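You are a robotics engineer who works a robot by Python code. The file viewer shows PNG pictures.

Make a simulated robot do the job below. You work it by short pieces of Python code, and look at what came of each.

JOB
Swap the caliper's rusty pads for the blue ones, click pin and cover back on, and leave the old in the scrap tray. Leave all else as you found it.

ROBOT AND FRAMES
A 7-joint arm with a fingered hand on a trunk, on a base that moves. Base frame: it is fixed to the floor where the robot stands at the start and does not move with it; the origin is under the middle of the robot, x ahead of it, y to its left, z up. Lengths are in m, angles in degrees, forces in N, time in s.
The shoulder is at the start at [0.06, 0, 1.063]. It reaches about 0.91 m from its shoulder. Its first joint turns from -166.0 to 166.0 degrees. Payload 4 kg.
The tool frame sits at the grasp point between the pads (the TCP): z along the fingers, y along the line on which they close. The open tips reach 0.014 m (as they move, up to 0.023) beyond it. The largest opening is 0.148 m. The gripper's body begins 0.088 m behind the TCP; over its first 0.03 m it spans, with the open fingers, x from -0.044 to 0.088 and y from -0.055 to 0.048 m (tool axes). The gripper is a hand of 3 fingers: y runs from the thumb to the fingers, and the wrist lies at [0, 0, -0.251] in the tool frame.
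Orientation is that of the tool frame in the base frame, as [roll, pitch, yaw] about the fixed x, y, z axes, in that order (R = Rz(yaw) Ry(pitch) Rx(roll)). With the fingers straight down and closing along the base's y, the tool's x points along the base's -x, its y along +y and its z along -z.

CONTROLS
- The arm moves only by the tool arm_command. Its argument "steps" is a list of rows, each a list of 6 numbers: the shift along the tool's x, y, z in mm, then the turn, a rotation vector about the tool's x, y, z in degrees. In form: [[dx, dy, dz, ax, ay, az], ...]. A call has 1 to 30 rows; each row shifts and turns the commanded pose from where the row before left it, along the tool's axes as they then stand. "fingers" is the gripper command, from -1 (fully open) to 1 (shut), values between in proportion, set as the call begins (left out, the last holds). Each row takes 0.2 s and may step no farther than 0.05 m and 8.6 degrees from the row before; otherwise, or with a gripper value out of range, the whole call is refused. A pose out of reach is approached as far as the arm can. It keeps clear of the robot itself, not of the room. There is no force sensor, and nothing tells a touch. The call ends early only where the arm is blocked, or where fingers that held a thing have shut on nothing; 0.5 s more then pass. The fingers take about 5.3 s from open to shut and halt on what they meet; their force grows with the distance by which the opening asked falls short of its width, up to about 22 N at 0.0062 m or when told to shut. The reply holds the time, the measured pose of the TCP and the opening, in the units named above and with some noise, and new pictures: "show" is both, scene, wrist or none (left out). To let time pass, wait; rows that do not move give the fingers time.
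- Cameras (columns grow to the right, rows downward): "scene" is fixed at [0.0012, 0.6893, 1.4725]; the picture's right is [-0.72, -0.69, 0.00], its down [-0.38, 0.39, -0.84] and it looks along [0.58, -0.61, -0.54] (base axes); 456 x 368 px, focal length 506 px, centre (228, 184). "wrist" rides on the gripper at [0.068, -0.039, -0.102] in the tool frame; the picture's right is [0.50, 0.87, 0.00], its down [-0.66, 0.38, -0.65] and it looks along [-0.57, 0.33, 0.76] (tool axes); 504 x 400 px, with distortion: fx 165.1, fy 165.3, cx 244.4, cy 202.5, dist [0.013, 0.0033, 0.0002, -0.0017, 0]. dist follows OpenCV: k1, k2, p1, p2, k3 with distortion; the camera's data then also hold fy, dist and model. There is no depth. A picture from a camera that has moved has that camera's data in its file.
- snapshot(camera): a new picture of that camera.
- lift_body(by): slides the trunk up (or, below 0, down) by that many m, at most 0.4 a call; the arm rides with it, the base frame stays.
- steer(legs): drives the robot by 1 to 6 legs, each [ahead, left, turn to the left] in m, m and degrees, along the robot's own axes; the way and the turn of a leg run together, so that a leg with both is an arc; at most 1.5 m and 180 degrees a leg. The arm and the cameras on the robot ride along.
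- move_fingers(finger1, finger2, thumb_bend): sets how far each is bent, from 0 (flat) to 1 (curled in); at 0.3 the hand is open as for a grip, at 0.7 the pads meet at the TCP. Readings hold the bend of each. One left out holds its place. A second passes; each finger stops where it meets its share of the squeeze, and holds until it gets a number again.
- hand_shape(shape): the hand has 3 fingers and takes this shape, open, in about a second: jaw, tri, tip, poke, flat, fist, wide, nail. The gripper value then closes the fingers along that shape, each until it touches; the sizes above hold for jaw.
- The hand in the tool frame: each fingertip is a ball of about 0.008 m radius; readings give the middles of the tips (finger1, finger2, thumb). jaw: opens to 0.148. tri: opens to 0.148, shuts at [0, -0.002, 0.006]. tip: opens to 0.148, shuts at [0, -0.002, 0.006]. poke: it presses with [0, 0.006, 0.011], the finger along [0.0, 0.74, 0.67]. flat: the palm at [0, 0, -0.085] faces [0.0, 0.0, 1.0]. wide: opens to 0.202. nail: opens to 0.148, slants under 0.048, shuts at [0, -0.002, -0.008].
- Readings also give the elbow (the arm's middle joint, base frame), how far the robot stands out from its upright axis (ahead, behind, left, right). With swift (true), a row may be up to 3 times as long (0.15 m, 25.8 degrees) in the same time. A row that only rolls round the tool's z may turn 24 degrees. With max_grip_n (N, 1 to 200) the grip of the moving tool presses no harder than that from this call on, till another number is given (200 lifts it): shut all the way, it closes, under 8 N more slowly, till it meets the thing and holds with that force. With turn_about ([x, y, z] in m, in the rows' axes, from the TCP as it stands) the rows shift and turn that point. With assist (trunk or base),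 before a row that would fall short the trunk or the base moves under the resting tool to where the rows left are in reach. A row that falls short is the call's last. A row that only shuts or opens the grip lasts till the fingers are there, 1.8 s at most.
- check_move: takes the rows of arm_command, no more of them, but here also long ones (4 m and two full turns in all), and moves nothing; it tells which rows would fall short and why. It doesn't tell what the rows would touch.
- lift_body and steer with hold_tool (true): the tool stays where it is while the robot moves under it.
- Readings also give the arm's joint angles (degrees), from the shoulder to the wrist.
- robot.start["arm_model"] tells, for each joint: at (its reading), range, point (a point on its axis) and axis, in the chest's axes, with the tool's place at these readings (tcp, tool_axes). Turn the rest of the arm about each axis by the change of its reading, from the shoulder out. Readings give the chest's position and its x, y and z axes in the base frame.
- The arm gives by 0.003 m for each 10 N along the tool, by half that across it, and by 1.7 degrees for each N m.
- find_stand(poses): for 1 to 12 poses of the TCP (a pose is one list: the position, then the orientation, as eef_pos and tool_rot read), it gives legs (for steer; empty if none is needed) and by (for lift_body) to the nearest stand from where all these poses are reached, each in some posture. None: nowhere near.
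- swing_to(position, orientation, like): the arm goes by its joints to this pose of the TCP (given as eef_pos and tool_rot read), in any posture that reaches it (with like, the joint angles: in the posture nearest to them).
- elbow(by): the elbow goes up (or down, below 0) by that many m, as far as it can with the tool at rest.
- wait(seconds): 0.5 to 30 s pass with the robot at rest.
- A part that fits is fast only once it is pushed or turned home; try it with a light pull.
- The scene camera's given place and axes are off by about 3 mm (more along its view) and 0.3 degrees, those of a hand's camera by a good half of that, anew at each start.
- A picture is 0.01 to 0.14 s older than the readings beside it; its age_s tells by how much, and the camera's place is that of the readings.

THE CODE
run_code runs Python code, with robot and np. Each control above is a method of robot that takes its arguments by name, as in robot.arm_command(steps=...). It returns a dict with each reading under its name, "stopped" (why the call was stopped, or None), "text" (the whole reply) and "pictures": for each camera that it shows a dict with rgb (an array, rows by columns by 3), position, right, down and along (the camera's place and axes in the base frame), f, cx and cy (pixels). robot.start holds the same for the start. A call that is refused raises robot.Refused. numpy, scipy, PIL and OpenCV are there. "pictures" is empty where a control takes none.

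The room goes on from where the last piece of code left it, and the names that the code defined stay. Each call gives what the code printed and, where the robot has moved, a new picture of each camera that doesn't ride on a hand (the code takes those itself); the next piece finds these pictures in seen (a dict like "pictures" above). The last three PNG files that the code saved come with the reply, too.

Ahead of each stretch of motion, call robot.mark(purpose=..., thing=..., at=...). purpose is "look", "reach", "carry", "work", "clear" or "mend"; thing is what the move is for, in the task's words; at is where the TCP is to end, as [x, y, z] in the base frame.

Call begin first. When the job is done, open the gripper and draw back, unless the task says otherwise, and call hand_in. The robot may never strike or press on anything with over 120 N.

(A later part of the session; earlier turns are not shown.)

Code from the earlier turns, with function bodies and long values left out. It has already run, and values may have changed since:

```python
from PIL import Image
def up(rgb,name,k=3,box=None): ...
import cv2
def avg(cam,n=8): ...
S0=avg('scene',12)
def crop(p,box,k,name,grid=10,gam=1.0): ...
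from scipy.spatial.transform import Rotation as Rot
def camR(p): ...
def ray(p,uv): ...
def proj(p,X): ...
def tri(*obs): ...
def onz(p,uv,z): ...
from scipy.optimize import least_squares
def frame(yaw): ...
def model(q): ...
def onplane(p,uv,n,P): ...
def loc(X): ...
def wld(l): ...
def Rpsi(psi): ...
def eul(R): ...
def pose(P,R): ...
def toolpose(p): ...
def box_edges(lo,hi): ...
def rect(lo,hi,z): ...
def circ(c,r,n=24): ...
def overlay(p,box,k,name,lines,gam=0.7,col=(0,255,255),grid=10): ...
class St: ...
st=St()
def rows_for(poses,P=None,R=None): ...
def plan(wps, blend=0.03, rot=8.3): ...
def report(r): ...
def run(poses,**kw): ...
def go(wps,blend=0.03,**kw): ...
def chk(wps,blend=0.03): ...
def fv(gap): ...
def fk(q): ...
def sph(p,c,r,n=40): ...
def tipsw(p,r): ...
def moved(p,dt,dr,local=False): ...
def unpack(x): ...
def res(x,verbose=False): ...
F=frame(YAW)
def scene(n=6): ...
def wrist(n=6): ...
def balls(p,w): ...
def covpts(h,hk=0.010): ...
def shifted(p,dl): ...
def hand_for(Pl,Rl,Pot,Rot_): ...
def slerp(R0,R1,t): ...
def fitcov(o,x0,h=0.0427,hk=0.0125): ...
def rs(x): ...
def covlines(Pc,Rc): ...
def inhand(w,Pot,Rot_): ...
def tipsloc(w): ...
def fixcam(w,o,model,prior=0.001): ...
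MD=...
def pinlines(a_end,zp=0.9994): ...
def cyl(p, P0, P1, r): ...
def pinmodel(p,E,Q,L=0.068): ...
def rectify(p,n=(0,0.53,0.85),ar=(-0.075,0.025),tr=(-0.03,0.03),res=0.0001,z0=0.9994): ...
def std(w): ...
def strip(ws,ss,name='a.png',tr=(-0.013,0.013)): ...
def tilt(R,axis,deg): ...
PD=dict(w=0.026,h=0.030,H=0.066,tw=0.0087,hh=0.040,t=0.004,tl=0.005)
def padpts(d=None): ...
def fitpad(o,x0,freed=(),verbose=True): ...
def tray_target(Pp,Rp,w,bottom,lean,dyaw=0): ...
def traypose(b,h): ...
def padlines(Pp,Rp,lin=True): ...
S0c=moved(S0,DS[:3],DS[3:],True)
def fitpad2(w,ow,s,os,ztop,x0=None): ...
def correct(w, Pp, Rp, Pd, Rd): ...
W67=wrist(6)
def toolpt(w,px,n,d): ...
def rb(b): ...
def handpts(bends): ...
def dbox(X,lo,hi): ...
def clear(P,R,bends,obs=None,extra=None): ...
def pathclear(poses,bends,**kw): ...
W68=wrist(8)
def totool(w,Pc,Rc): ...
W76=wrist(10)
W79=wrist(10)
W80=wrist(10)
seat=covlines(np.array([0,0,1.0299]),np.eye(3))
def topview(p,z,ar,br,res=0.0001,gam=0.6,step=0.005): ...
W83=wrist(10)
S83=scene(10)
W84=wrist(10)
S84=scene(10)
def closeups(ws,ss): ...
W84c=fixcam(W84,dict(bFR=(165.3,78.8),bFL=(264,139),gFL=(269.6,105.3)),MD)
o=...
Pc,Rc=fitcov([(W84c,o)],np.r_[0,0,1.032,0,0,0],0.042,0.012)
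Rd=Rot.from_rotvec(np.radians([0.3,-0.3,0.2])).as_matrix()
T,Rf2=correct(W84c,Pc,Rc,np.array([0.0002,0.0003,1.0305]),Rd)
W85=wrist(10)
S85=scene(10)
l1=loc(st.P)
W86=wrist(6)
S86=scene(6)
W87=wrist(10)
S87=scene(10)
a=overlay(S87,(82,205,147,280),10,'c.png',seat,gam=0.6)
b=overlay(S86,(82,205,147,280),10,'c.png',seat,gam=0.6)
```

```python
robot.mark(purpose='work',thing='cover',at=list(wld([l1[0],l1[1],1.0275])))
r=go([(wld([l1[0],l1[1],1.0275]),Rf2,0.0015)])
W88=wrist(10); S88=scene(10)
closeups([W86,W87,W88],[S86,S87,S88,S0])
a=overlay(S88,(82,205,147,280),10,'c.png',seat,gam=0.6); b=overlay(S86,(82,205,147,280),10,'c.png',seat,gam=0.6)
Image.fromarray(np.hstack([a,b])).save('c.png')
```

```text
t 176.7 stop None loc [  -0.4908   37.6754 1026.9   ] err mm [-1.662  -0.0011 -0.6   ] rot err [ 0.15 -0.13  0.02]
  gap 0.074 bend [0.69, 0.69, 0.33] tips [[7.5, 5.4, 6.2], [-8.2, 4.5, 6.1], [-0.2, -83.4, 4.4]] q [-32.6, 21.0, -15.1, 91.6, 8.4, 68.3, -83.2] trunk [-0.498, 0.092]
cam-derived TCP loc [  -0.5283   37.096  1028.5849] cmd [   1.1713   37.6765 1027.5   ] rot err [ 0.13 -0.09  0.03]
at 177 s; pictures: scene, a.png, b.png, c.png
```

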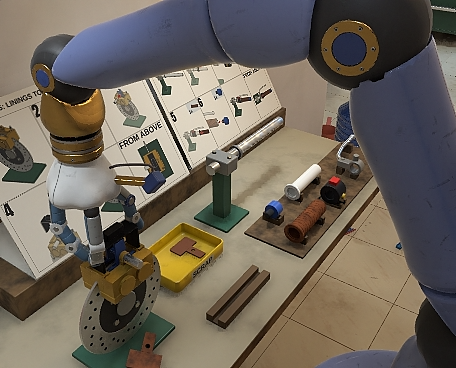

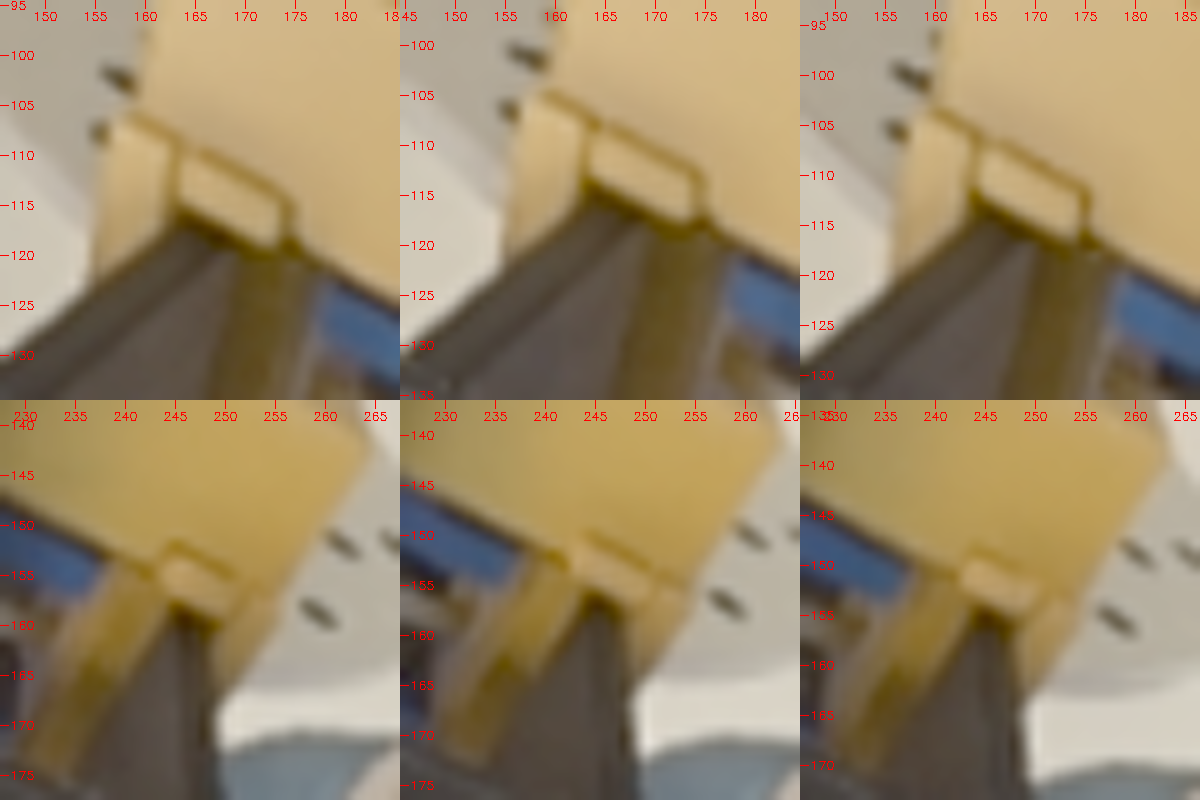

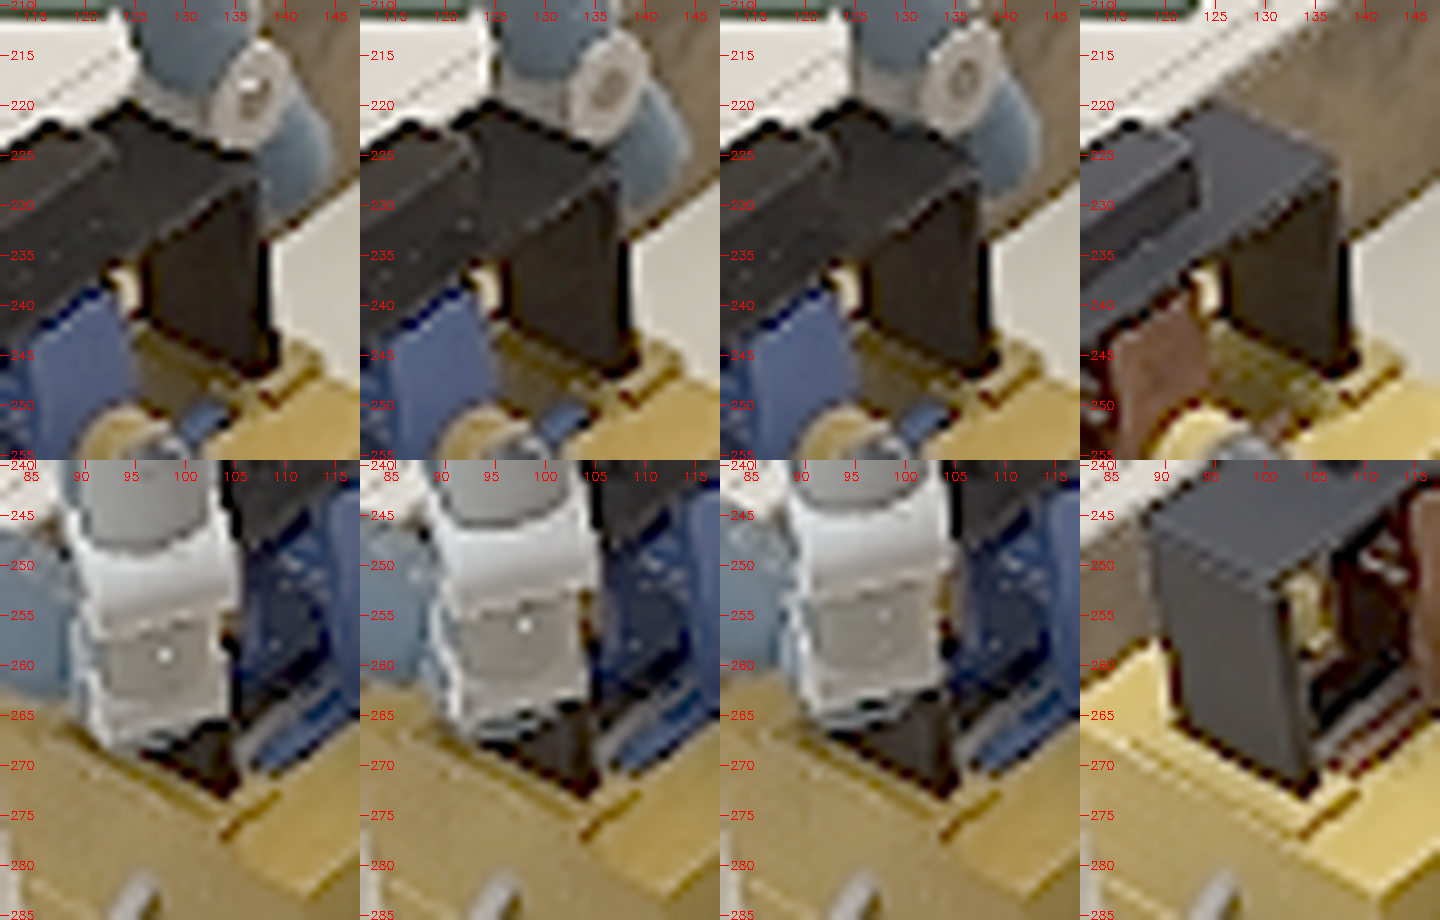

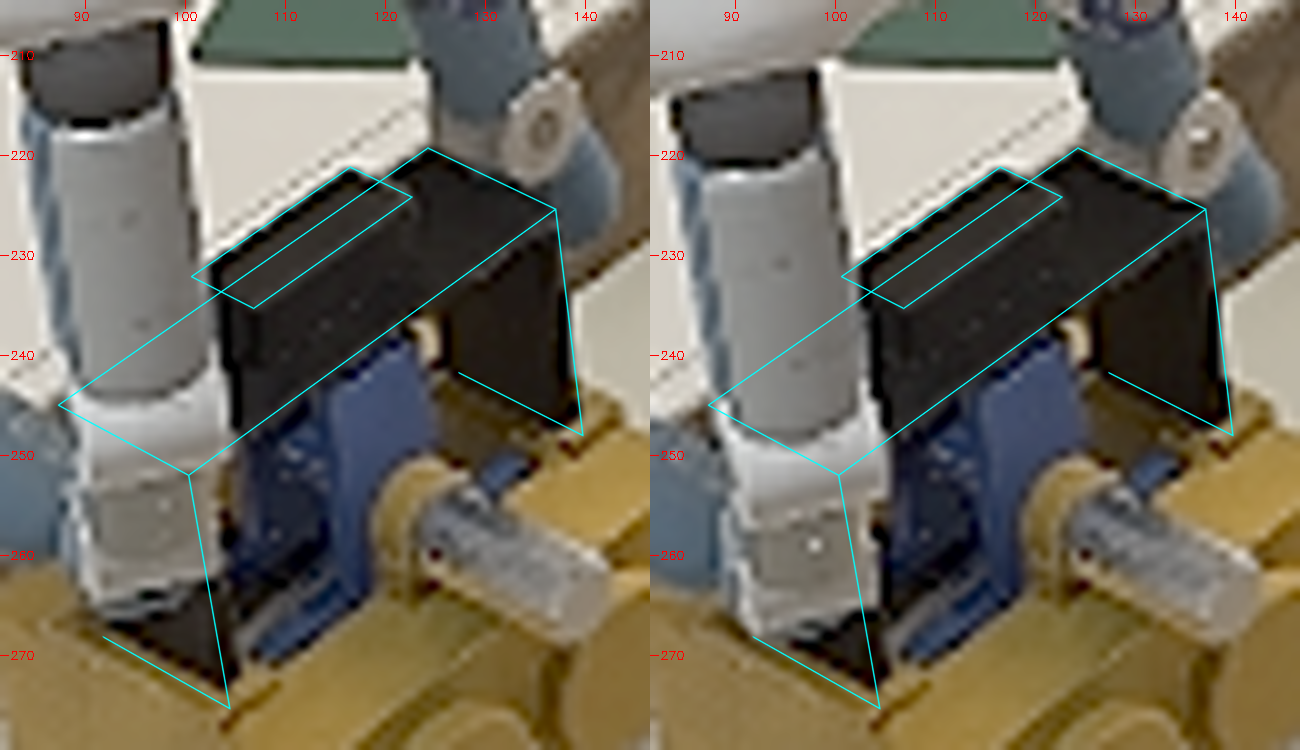

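```python
a=crop(W67,(220,70,280,160),10,'a.png',gam=0.7,grid=5)
b=crop(W88,(180,30,275,120),10,'a.png',gam=0.7,grid=5)
Image.fromarray(np.hstack([a,b])).save('a.png')
crop(S88,(105,305,185,368),13,'b.png',gam=0.7,grid=5)
crop(W68,(120,130,210,210),11,'c.png',gam=0.55,grid=5)
```

```text
at 177 s; pictures: a.png, b.png, c.png
```

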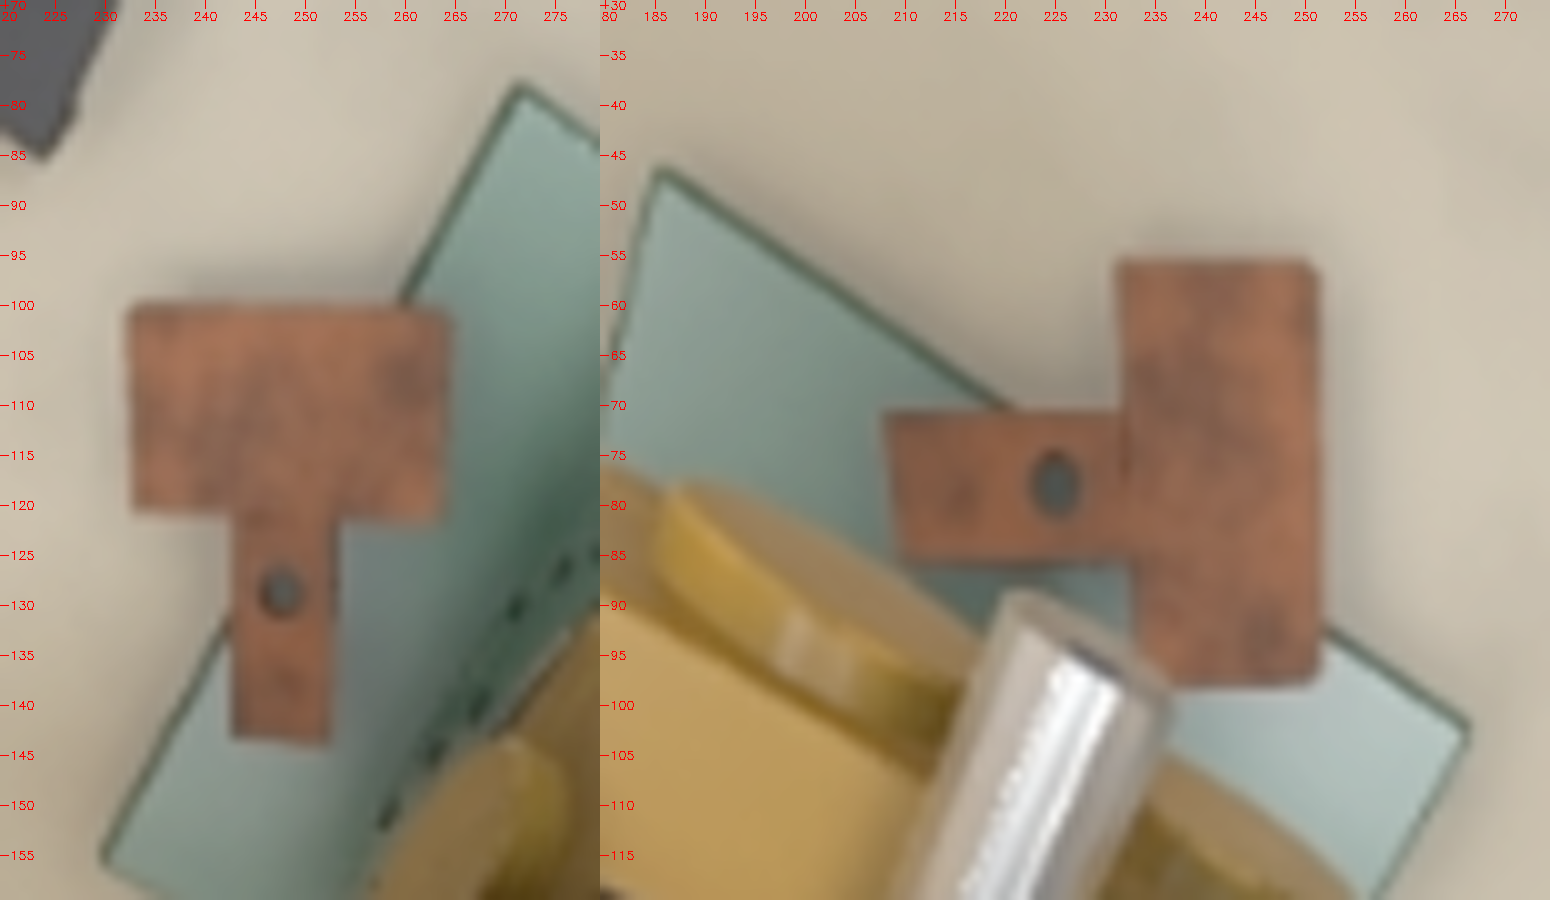

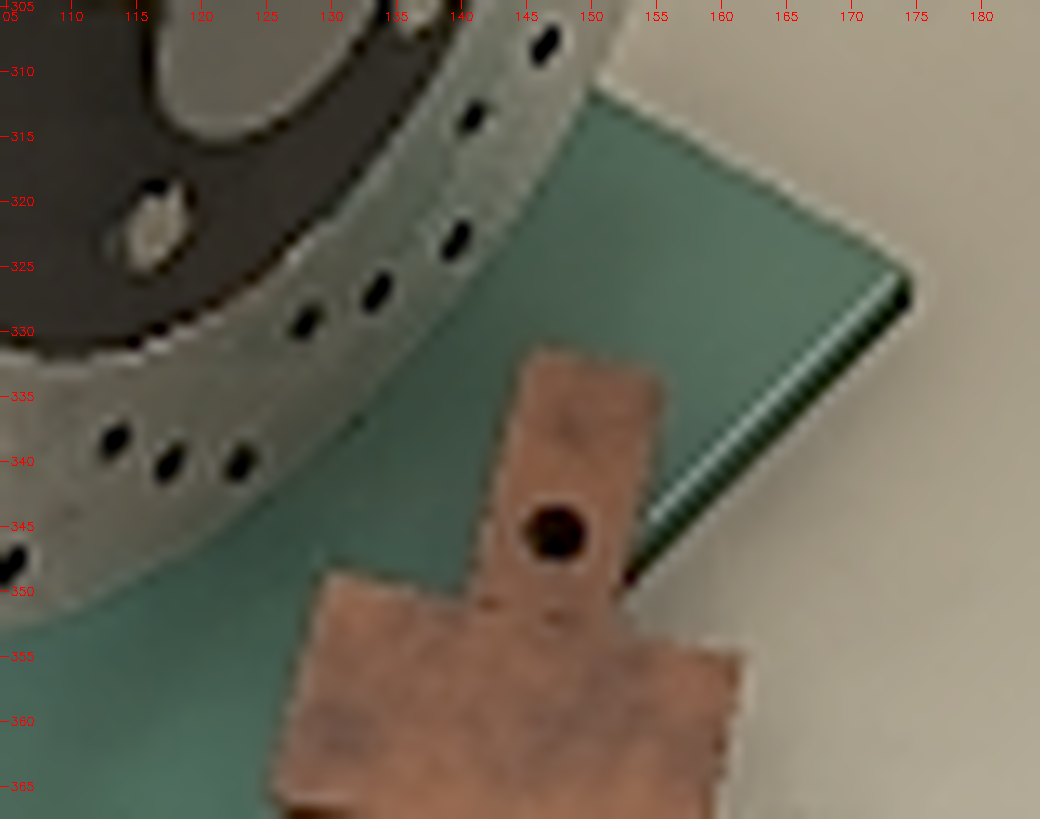

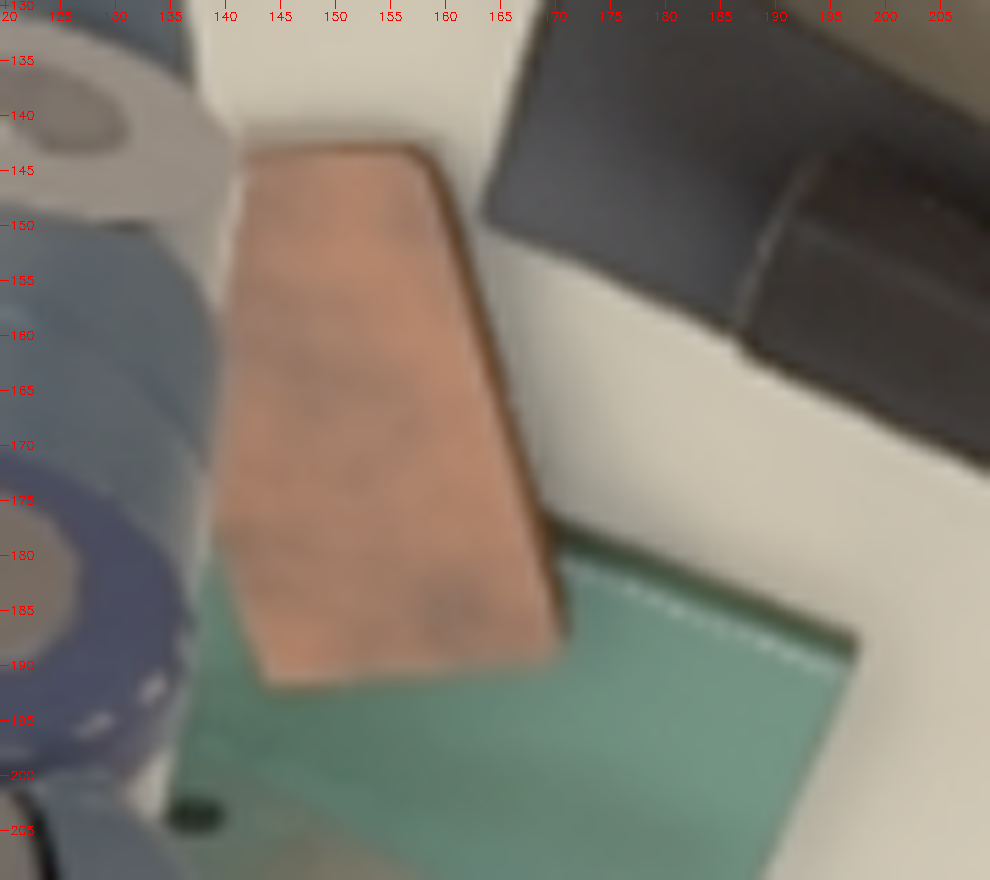

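```python
o1=dict(BR=(231.8,99.4),BL=(265,100.4),TL=(263.8,122.3),TR=(232.7,120.8),tR=(242.6,143.5),tL=(252.3,144.3),rR=(242.6,121.2),rL=(253.2,121.6),hole=(247.6,128.6))
o2=dict(TR=(230.9,55.3),BR=(251.2,55.5),BL=(251.7,98),tR=(207.5,70.6),tL=(209.7,86.4),hole=(225,77.8),rR=(231.7,70.6),rL=(232.7,86))
o3=dict(tL=(144.8,331),tR=(155.8,333),hole=(147.2,345.5),TL=(129.5,348.2),TR=(162,354.7),BL=(125.3,366.2))
o4=dict(BR=(157.8,143.2),BL=(170.5,189.8),TL=(143.5,192.3))
Rp0=np.array([(0,0,-1),(0.866,0.5,0),(0.5,-0.866,0)]).T
Pp,Rp=fitpad([(std(W67),o1),(std(W88),o2),(S88,o3),(W68,o4)],np.r_[-0.02,-0.03,0.81,Rot.from_matrix(Rp0).as_rotvec()])
print(Rp); print({k:((Pp+Rp@np.array(v))*1000).round(1).tolist() for k,v in padpts().items() if k[-1]!='i'}); print(PD)
overlay(W80,(110,160,200,215),11,'a.png',padlines(Pp,Rp),gam=0.55,grid=5)
overlay(S88,(105,305,185,368),11,'b.png',padlines(Pp,Rp),gam=0.55,grid=5)
crop(S88,(150,215,235,300),11,'c.png',gam=0.7,grid=5)
```

```text
pos [-22.3 -27.1 820.2] rot [ 49.9  66.5 -38.9] {} sd [0.2 0.1 0.6] [0.5 0.8 0.8]
  res [ 0.9  0.6  0.5  0.1  0.3 -0.4  0.5 -0.1  0.4 -0.   0.7 -0.2  0.5 -0.1  0.6 -0.1  0.7  0.1 -0.2 -0.7 -0.7 -0.8 -0.4 -0.8 -0.1 -0.7 -0.4 -1.2 -0.2
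 -0.3 -0.  -0.8 -0.1 -1.3 -0.  -0.2 -0.2  0.  -0.1 -0.  -0.2  0.4 -0.3  0.3 -0.5 -0.2 -0.2  0.4  0.5  0.6  0.8  0.8]
[[ 0.2734  0.8298  0.4865]
 [-0.0183  0.5102 -0.8598]
 [-0.9617  0.2262  0.1547]]
{'BL': [-32.3, 42.1, 816.0], 'BR': [-75.5, 15.6, 804.2], 'TL': [-18.1, 16.9, 820.5], 'TR': [-61.2, -9.6, 808.8], 'rL': [-32.2, 8.2, 816.7], 'rR': [-47.1, -0.9, 812.6], 'tL': [-14.8, -22.5, 822.2], 'tR': [-29.7, -31.6, 818.1], 'hole': [-34.2, -6.0, 816.4]}
{'w': 0.026, 'h': 0.0293, 'H': 0.065, 'tw': 0.009, 'hh': 0.0405, 't': 0.004, 'tl': 0.005}
at 177 s; pictures: a.png, b.png, c.png
```

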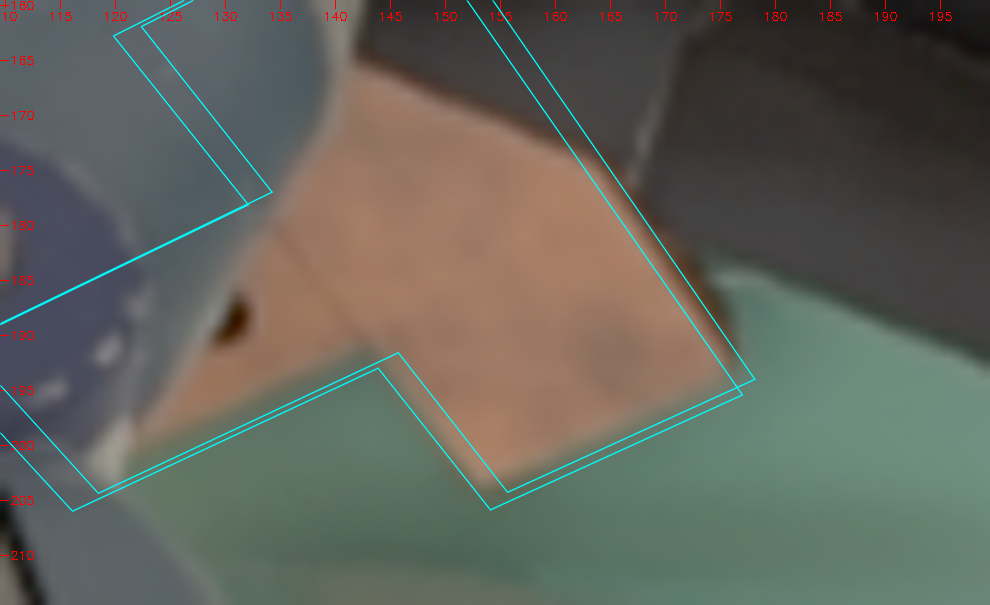

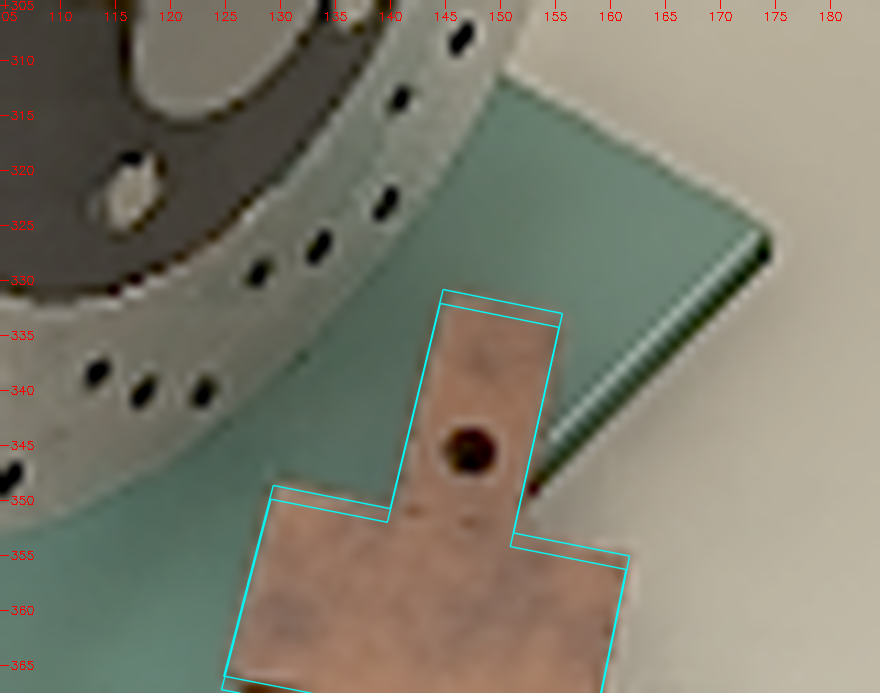

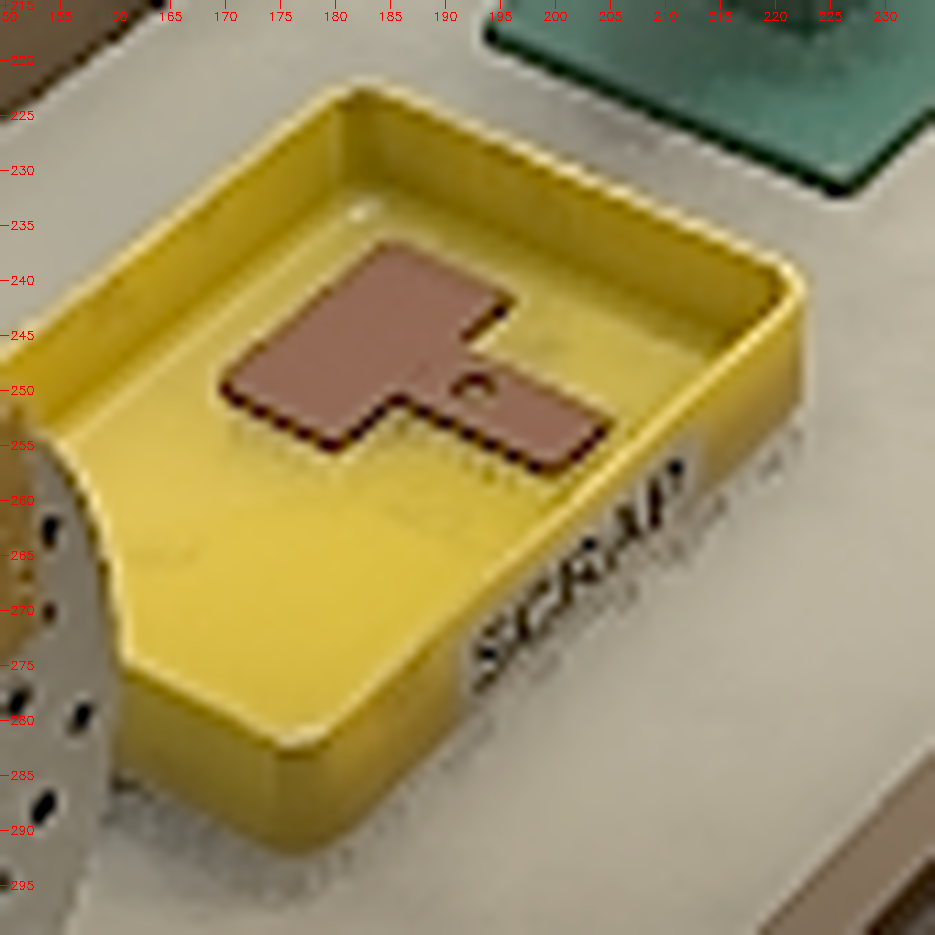

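```python
a=crop(W79,(115,160,210,220),10,'a.png',gam=0.55,grid=5)
b=crop(W80,(115,160,210,220),10,'a.png',gam=0.55,grid=5)
Image.fromarray(np.vstack([a,b])).save('a.png')
ims=[]
for k in (24,25,26,27,28,29,30,31,32,33,34,35):
    w=globals()['W%d'%k]; im=crop(w,(180,90,320,230),2,'x.png',gam=0.6,grid=0); cv2.putText(im,str(k),(5,20),0,0.6,(255,0,0),2); ims.append(im)
Image.fromarray(np.vstack([np.hstack(ims[i:i+4]) for i in (0,4,8)])).save('b.png')
ims=[]
for k in (24,25,26,27,28,29,30,31,32,33,34,35):
    w=globals()['S%d'%k]; im=crop(w,(70,190,240,368),2,'x.png',gam=0.6,grid=0); cv2.putText(im,str(k),(5,20),0,0.6,(255,0,0),2); ims.append(im)
Image.fromarray(np.vstack([np.hstack(ims[i:i+4]) for i in (0,4,8)])).save('c.png')
```

```text
at 177 s; pictures: b.png, x.png, c.png
```

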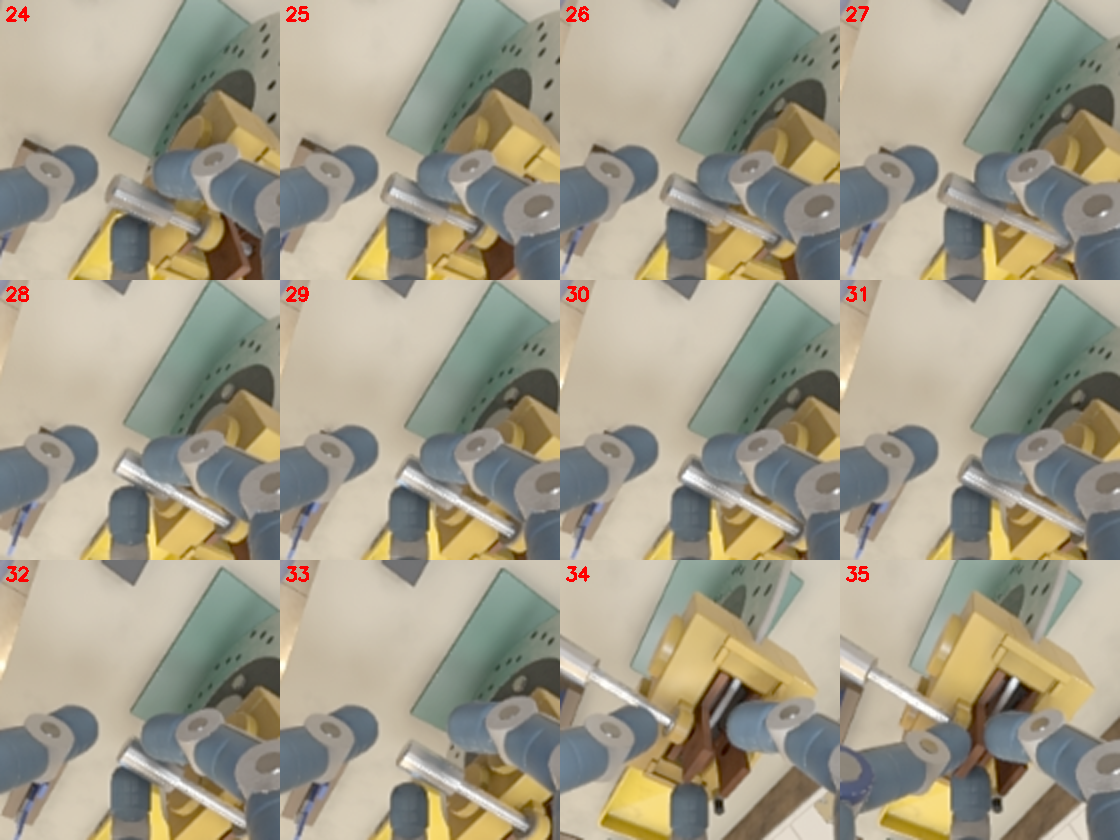

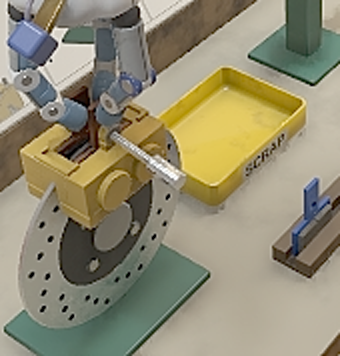

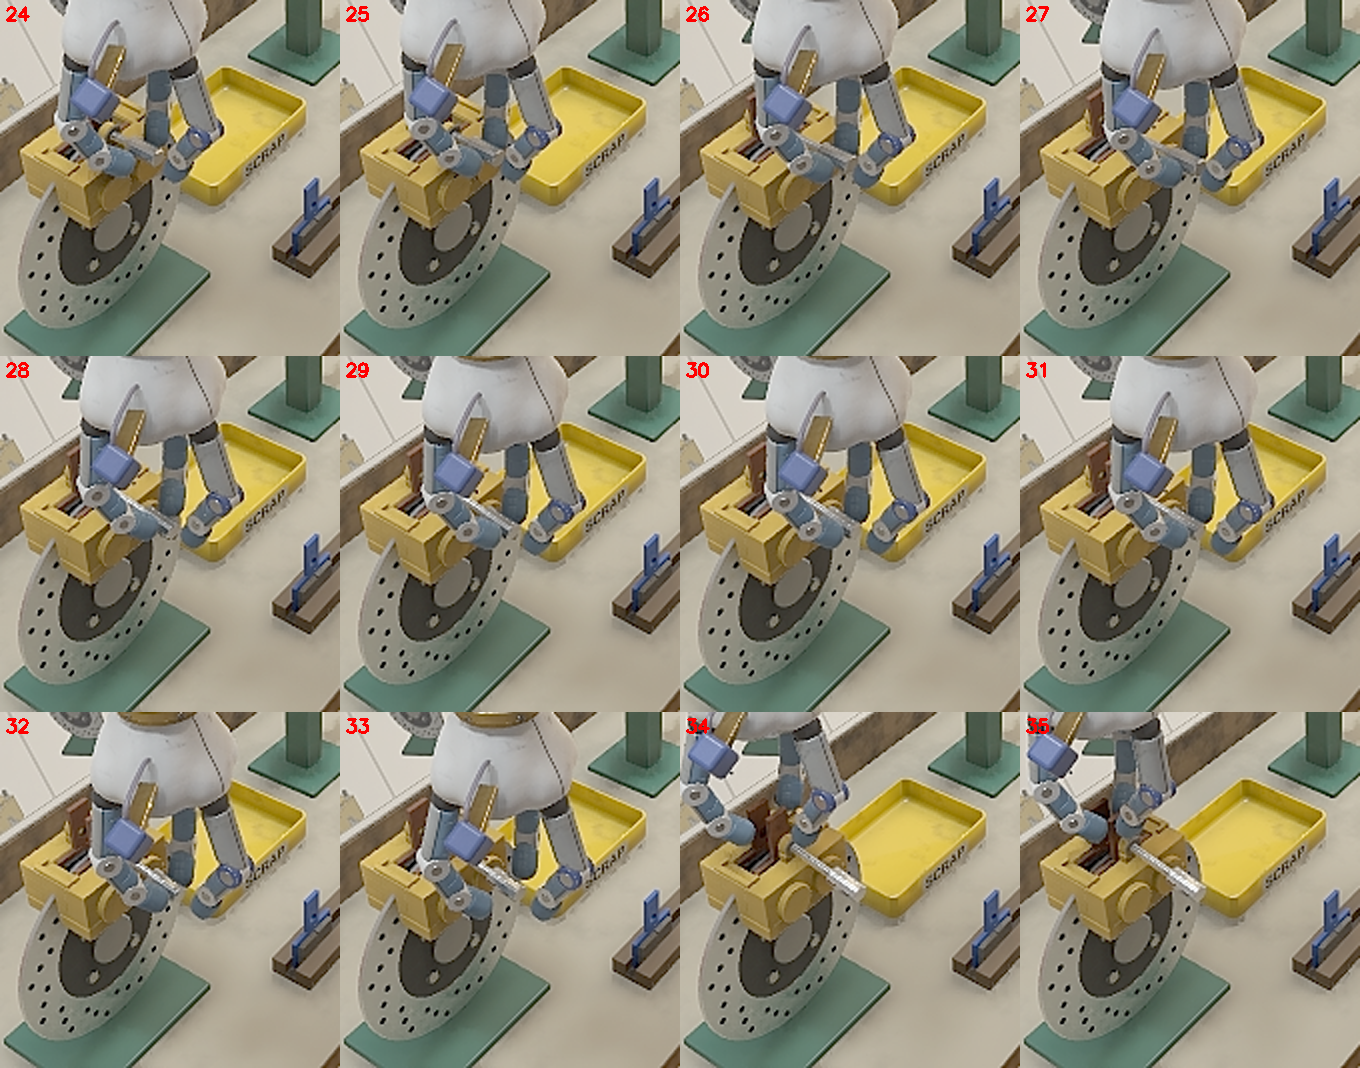

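```python
def cr(p,box,k,**kw):
    import io; b=io.BytesIO(); b.name='x.png'; return crop(p,box,k,b,**kw)
ims=[]
for k in (37,41,42,43):
    w=globals()['W%d'%k]; im=cr(w,(200,110,300,220),5,gam=0.5,grid=0); cv2.putText(im,str(k),(5,20),0,0.6,(255,0,0),2); ims.append(im)
Image.fromarray(np.vstack([np.hstack(ims[i:i+2]) for i in (0,2)])).save('b.png')
ims=[]
for k,box in ((37,(80,190,160,280)),(41,(80,190,160,280)),(42,(150,190,230,280)),(43,(150,190,230,280))):
    w=globals()['S%d'%k]; im=cr(w,box,6,gam=0.6,grid=0); cv2.putText(im,str(k),(5,20),0,0.6,(255,0,0),2); ims.append(im)
Image.fromarray(np.vstack([np.hstack(ims[i:i+2]) for i in (0,2)])).save('c.png')
Image.fromarray(np.vstack([cr(W79,(115,160,210,220),10,gam=0.55,grid=5),cr(W80,(115,160,210,220),10,gam=0.55,grid=5)])).save('a.png')
```

```text
at 177 s; pictures: b.png, c.png, a.png
```

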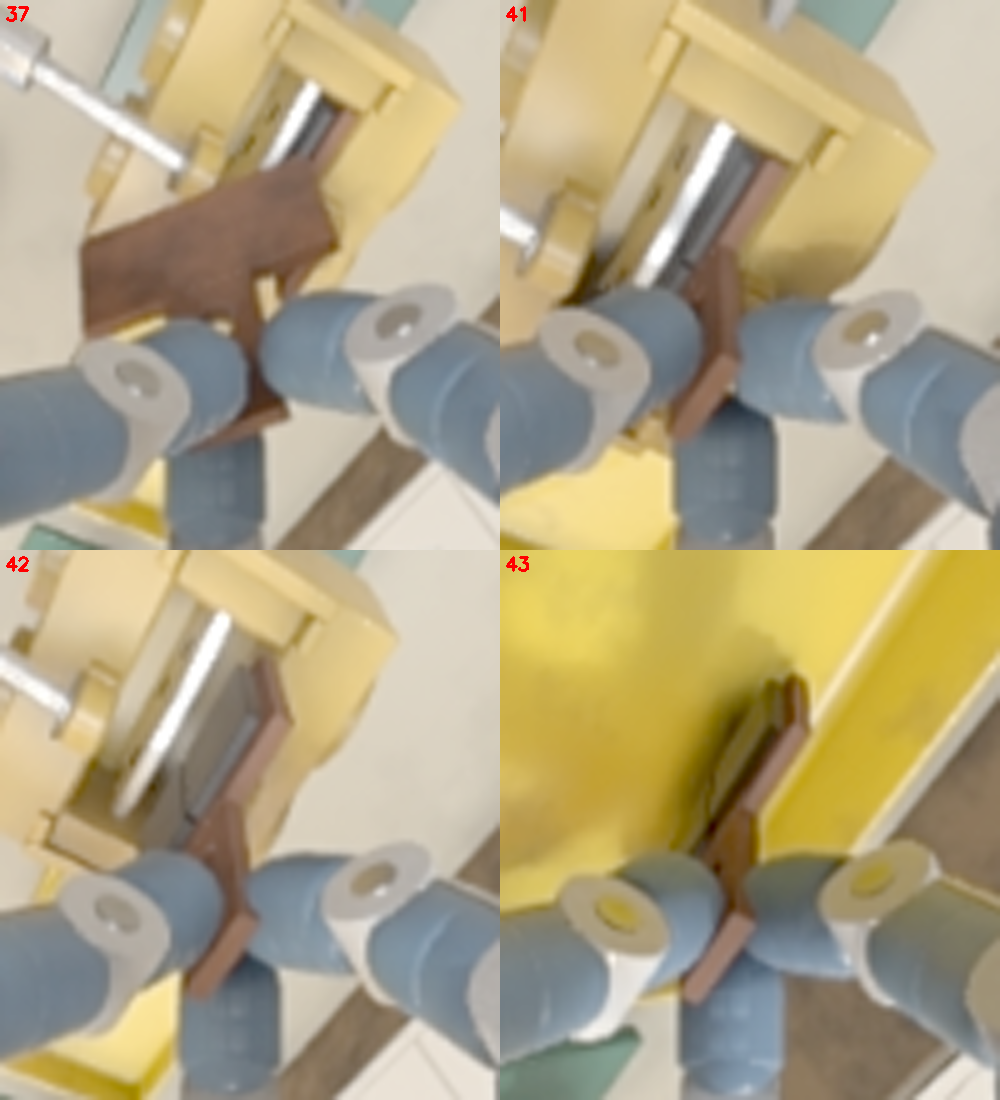

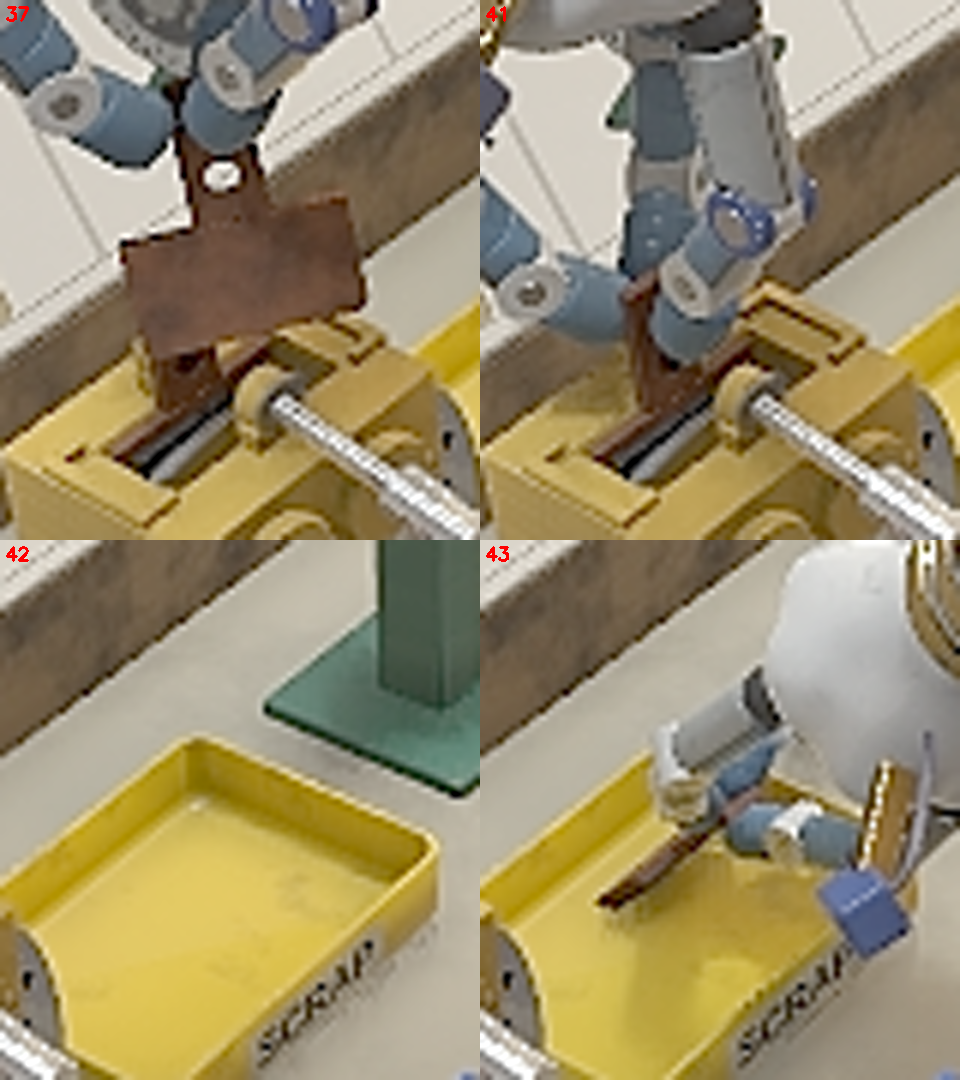

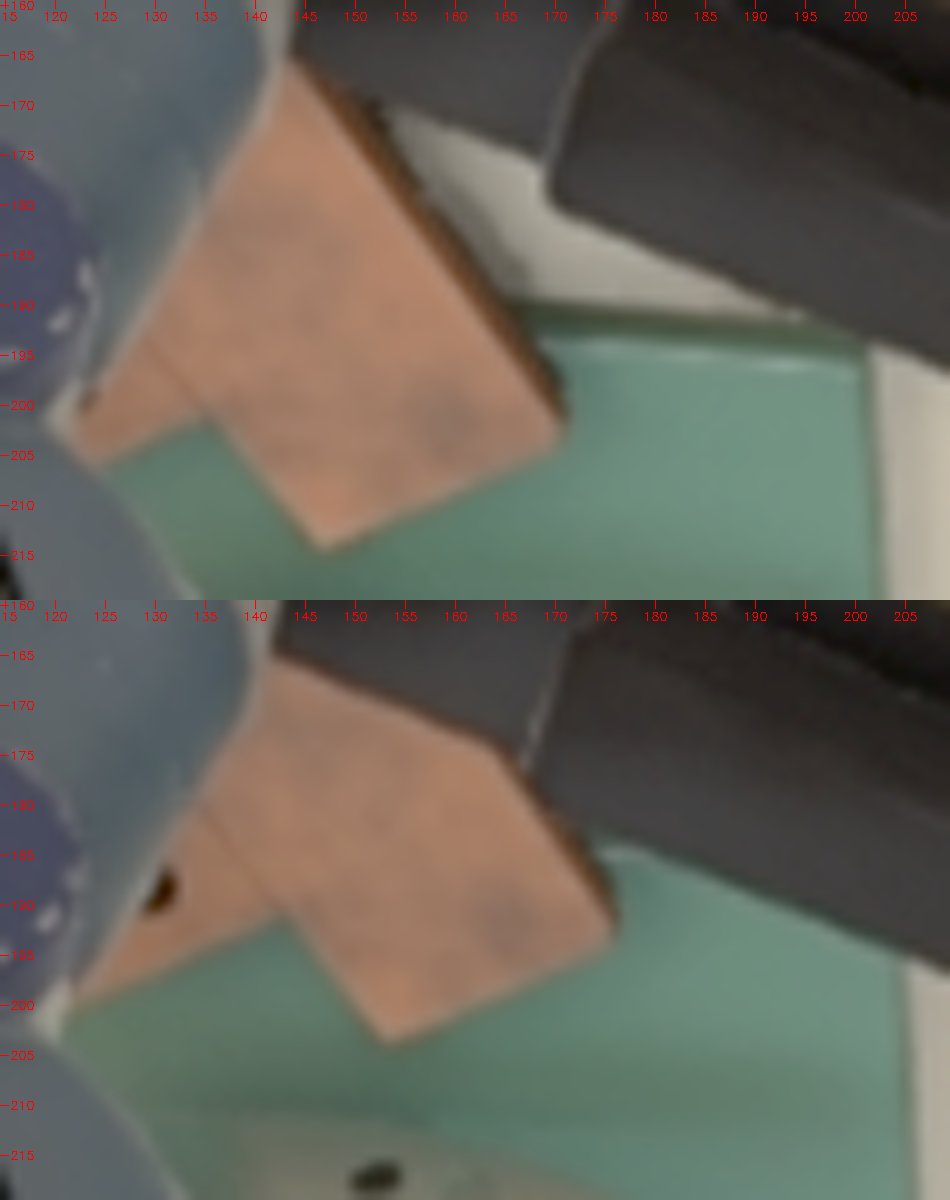

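```python
views=[(W67,dict(o1),dict(gFL=(271.5,78.3),gFR=(229.6,155.8))),(W88,dict(o2),dict(gFL=(266.7,102.6),gFR=(184.6,46.6))),(S88,dict(o3),dict(gFR=(174.3,325))),
 (W68,dict(o4),dict(gFL=(197.3,190.2))),(W79,dict(TL=(146.8,215),rL=(135.3,201),BL=(171.2,204)),dict(gFL=(201.8,195.8))),(W80,dict(TL=(153.5,204.6),rL=(142.8,191),BL=(176.3,193.8),hole=(130,188.6)),{})]
def rs(x):
    R=Rot.from_rotvec(x[3:6]).as_matrix(); d=dict(PD); keys=('w','h','H','tw','hh')
    for k,v in zip(keys,x[6:11]): d[k]=PD[k]+v/1000
    m=padpts(d); out=[x[6:11]/0.7]
    for i,(p,oo,g) in enumerate(views):
        s=x[11+3*i:14+3*i]; q=dict(p); q['position']=np.array(p['position'])+F@s/1000
        pts=[wld(x[:3]/1000+R@np.array(m[k])) for k in oo]+[wld(MD[k]) for k in g]
        out.append(((proj(q,pts)-np.array(list(oo.values())+list(g.values())))/0.35).ravel()); out.append(s/1.0)
    return np.concatenate(out)
s=least_squares(rs,np.r_[Pp*1000,Rot.from_matrix(Rp).as_rotvec(),np.zeros(5+18)],x_scale='jac')
sd=np.sqrt(np.diag(np.linalg.inv(s.jac.T@s.jac)))
print(s.x[6:].round(1),sd[:3].round(2),np.degrees(sd[3:6]).round(2),np.sqrt((s.fun**2).mean()))
PD2=dict(PD); 
for k,v in zip(('w','h','H','tw','hh'),s.x[6:11]): PD2[k]=PD[k]+v/1000
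Pp,Rp=s.x[:3]/1000,Rot.from_rotvec(s.x[3:6]).as_matrix()
print(Rp,np.degrees(np.arccos(-Rp[2,0]))); print({k:((Pp+Rp@np.array(v))*1000).round(1).tolist() for k,v in padpts(PD2).items() if k[-1]!='i'}); print(PD2)
Image.fromarray(cr(W76,(0,150,220,400),4,gam=0.5,grid=20)).save('a.png')
```

```text
[-0.2  0.5  0.1 -0.1 -0.2  1.7  0.7 -0.3  0.3 -0.2 -1.4 -0.3 -0.2 -0.4  0.4  0.   0.3  2.1 -0.3  0.2  0.5  0.1  1.4] [0.35 0.33 0.7 ] [0.45 0.82 0.7 ] 0.8079262891428214
[[ 0.2635  0.8304  0.4909]
 [ 0.0047  0.5078 -0.8615]
 [-0.9647  0.2293  0.1299]] 15.279776730631449
{'BL': [-33.4, 41.9, 817.1], 'BR': [-76.2, 15.7, 805.3], 'TL': [-18.7, 16.2, 821.0], 'TR': [-61.6, -10.0, 809.1], 'rL': [-32.8, 7.7, 817.1], 'rR': [-47.6, -1.4, 813.0], 'tL': [-15.4, -22.8, 821.7], 'tR': [-30.2, -31.8, 817.6], 'hole': [-35.0, -5.9, 816.4]}
{'w': np.float64(0.025823633626921926), 'h': np.float64(0.02980073941968297), 'H': np.float64(0.06512761362065256), 'tw': np.float64(0.008925991635410337), 'hh': np.float64(0.04025511935882462), 't': 0.004, 'tl': 0.005}
at 177 s; pictures: a.png
```

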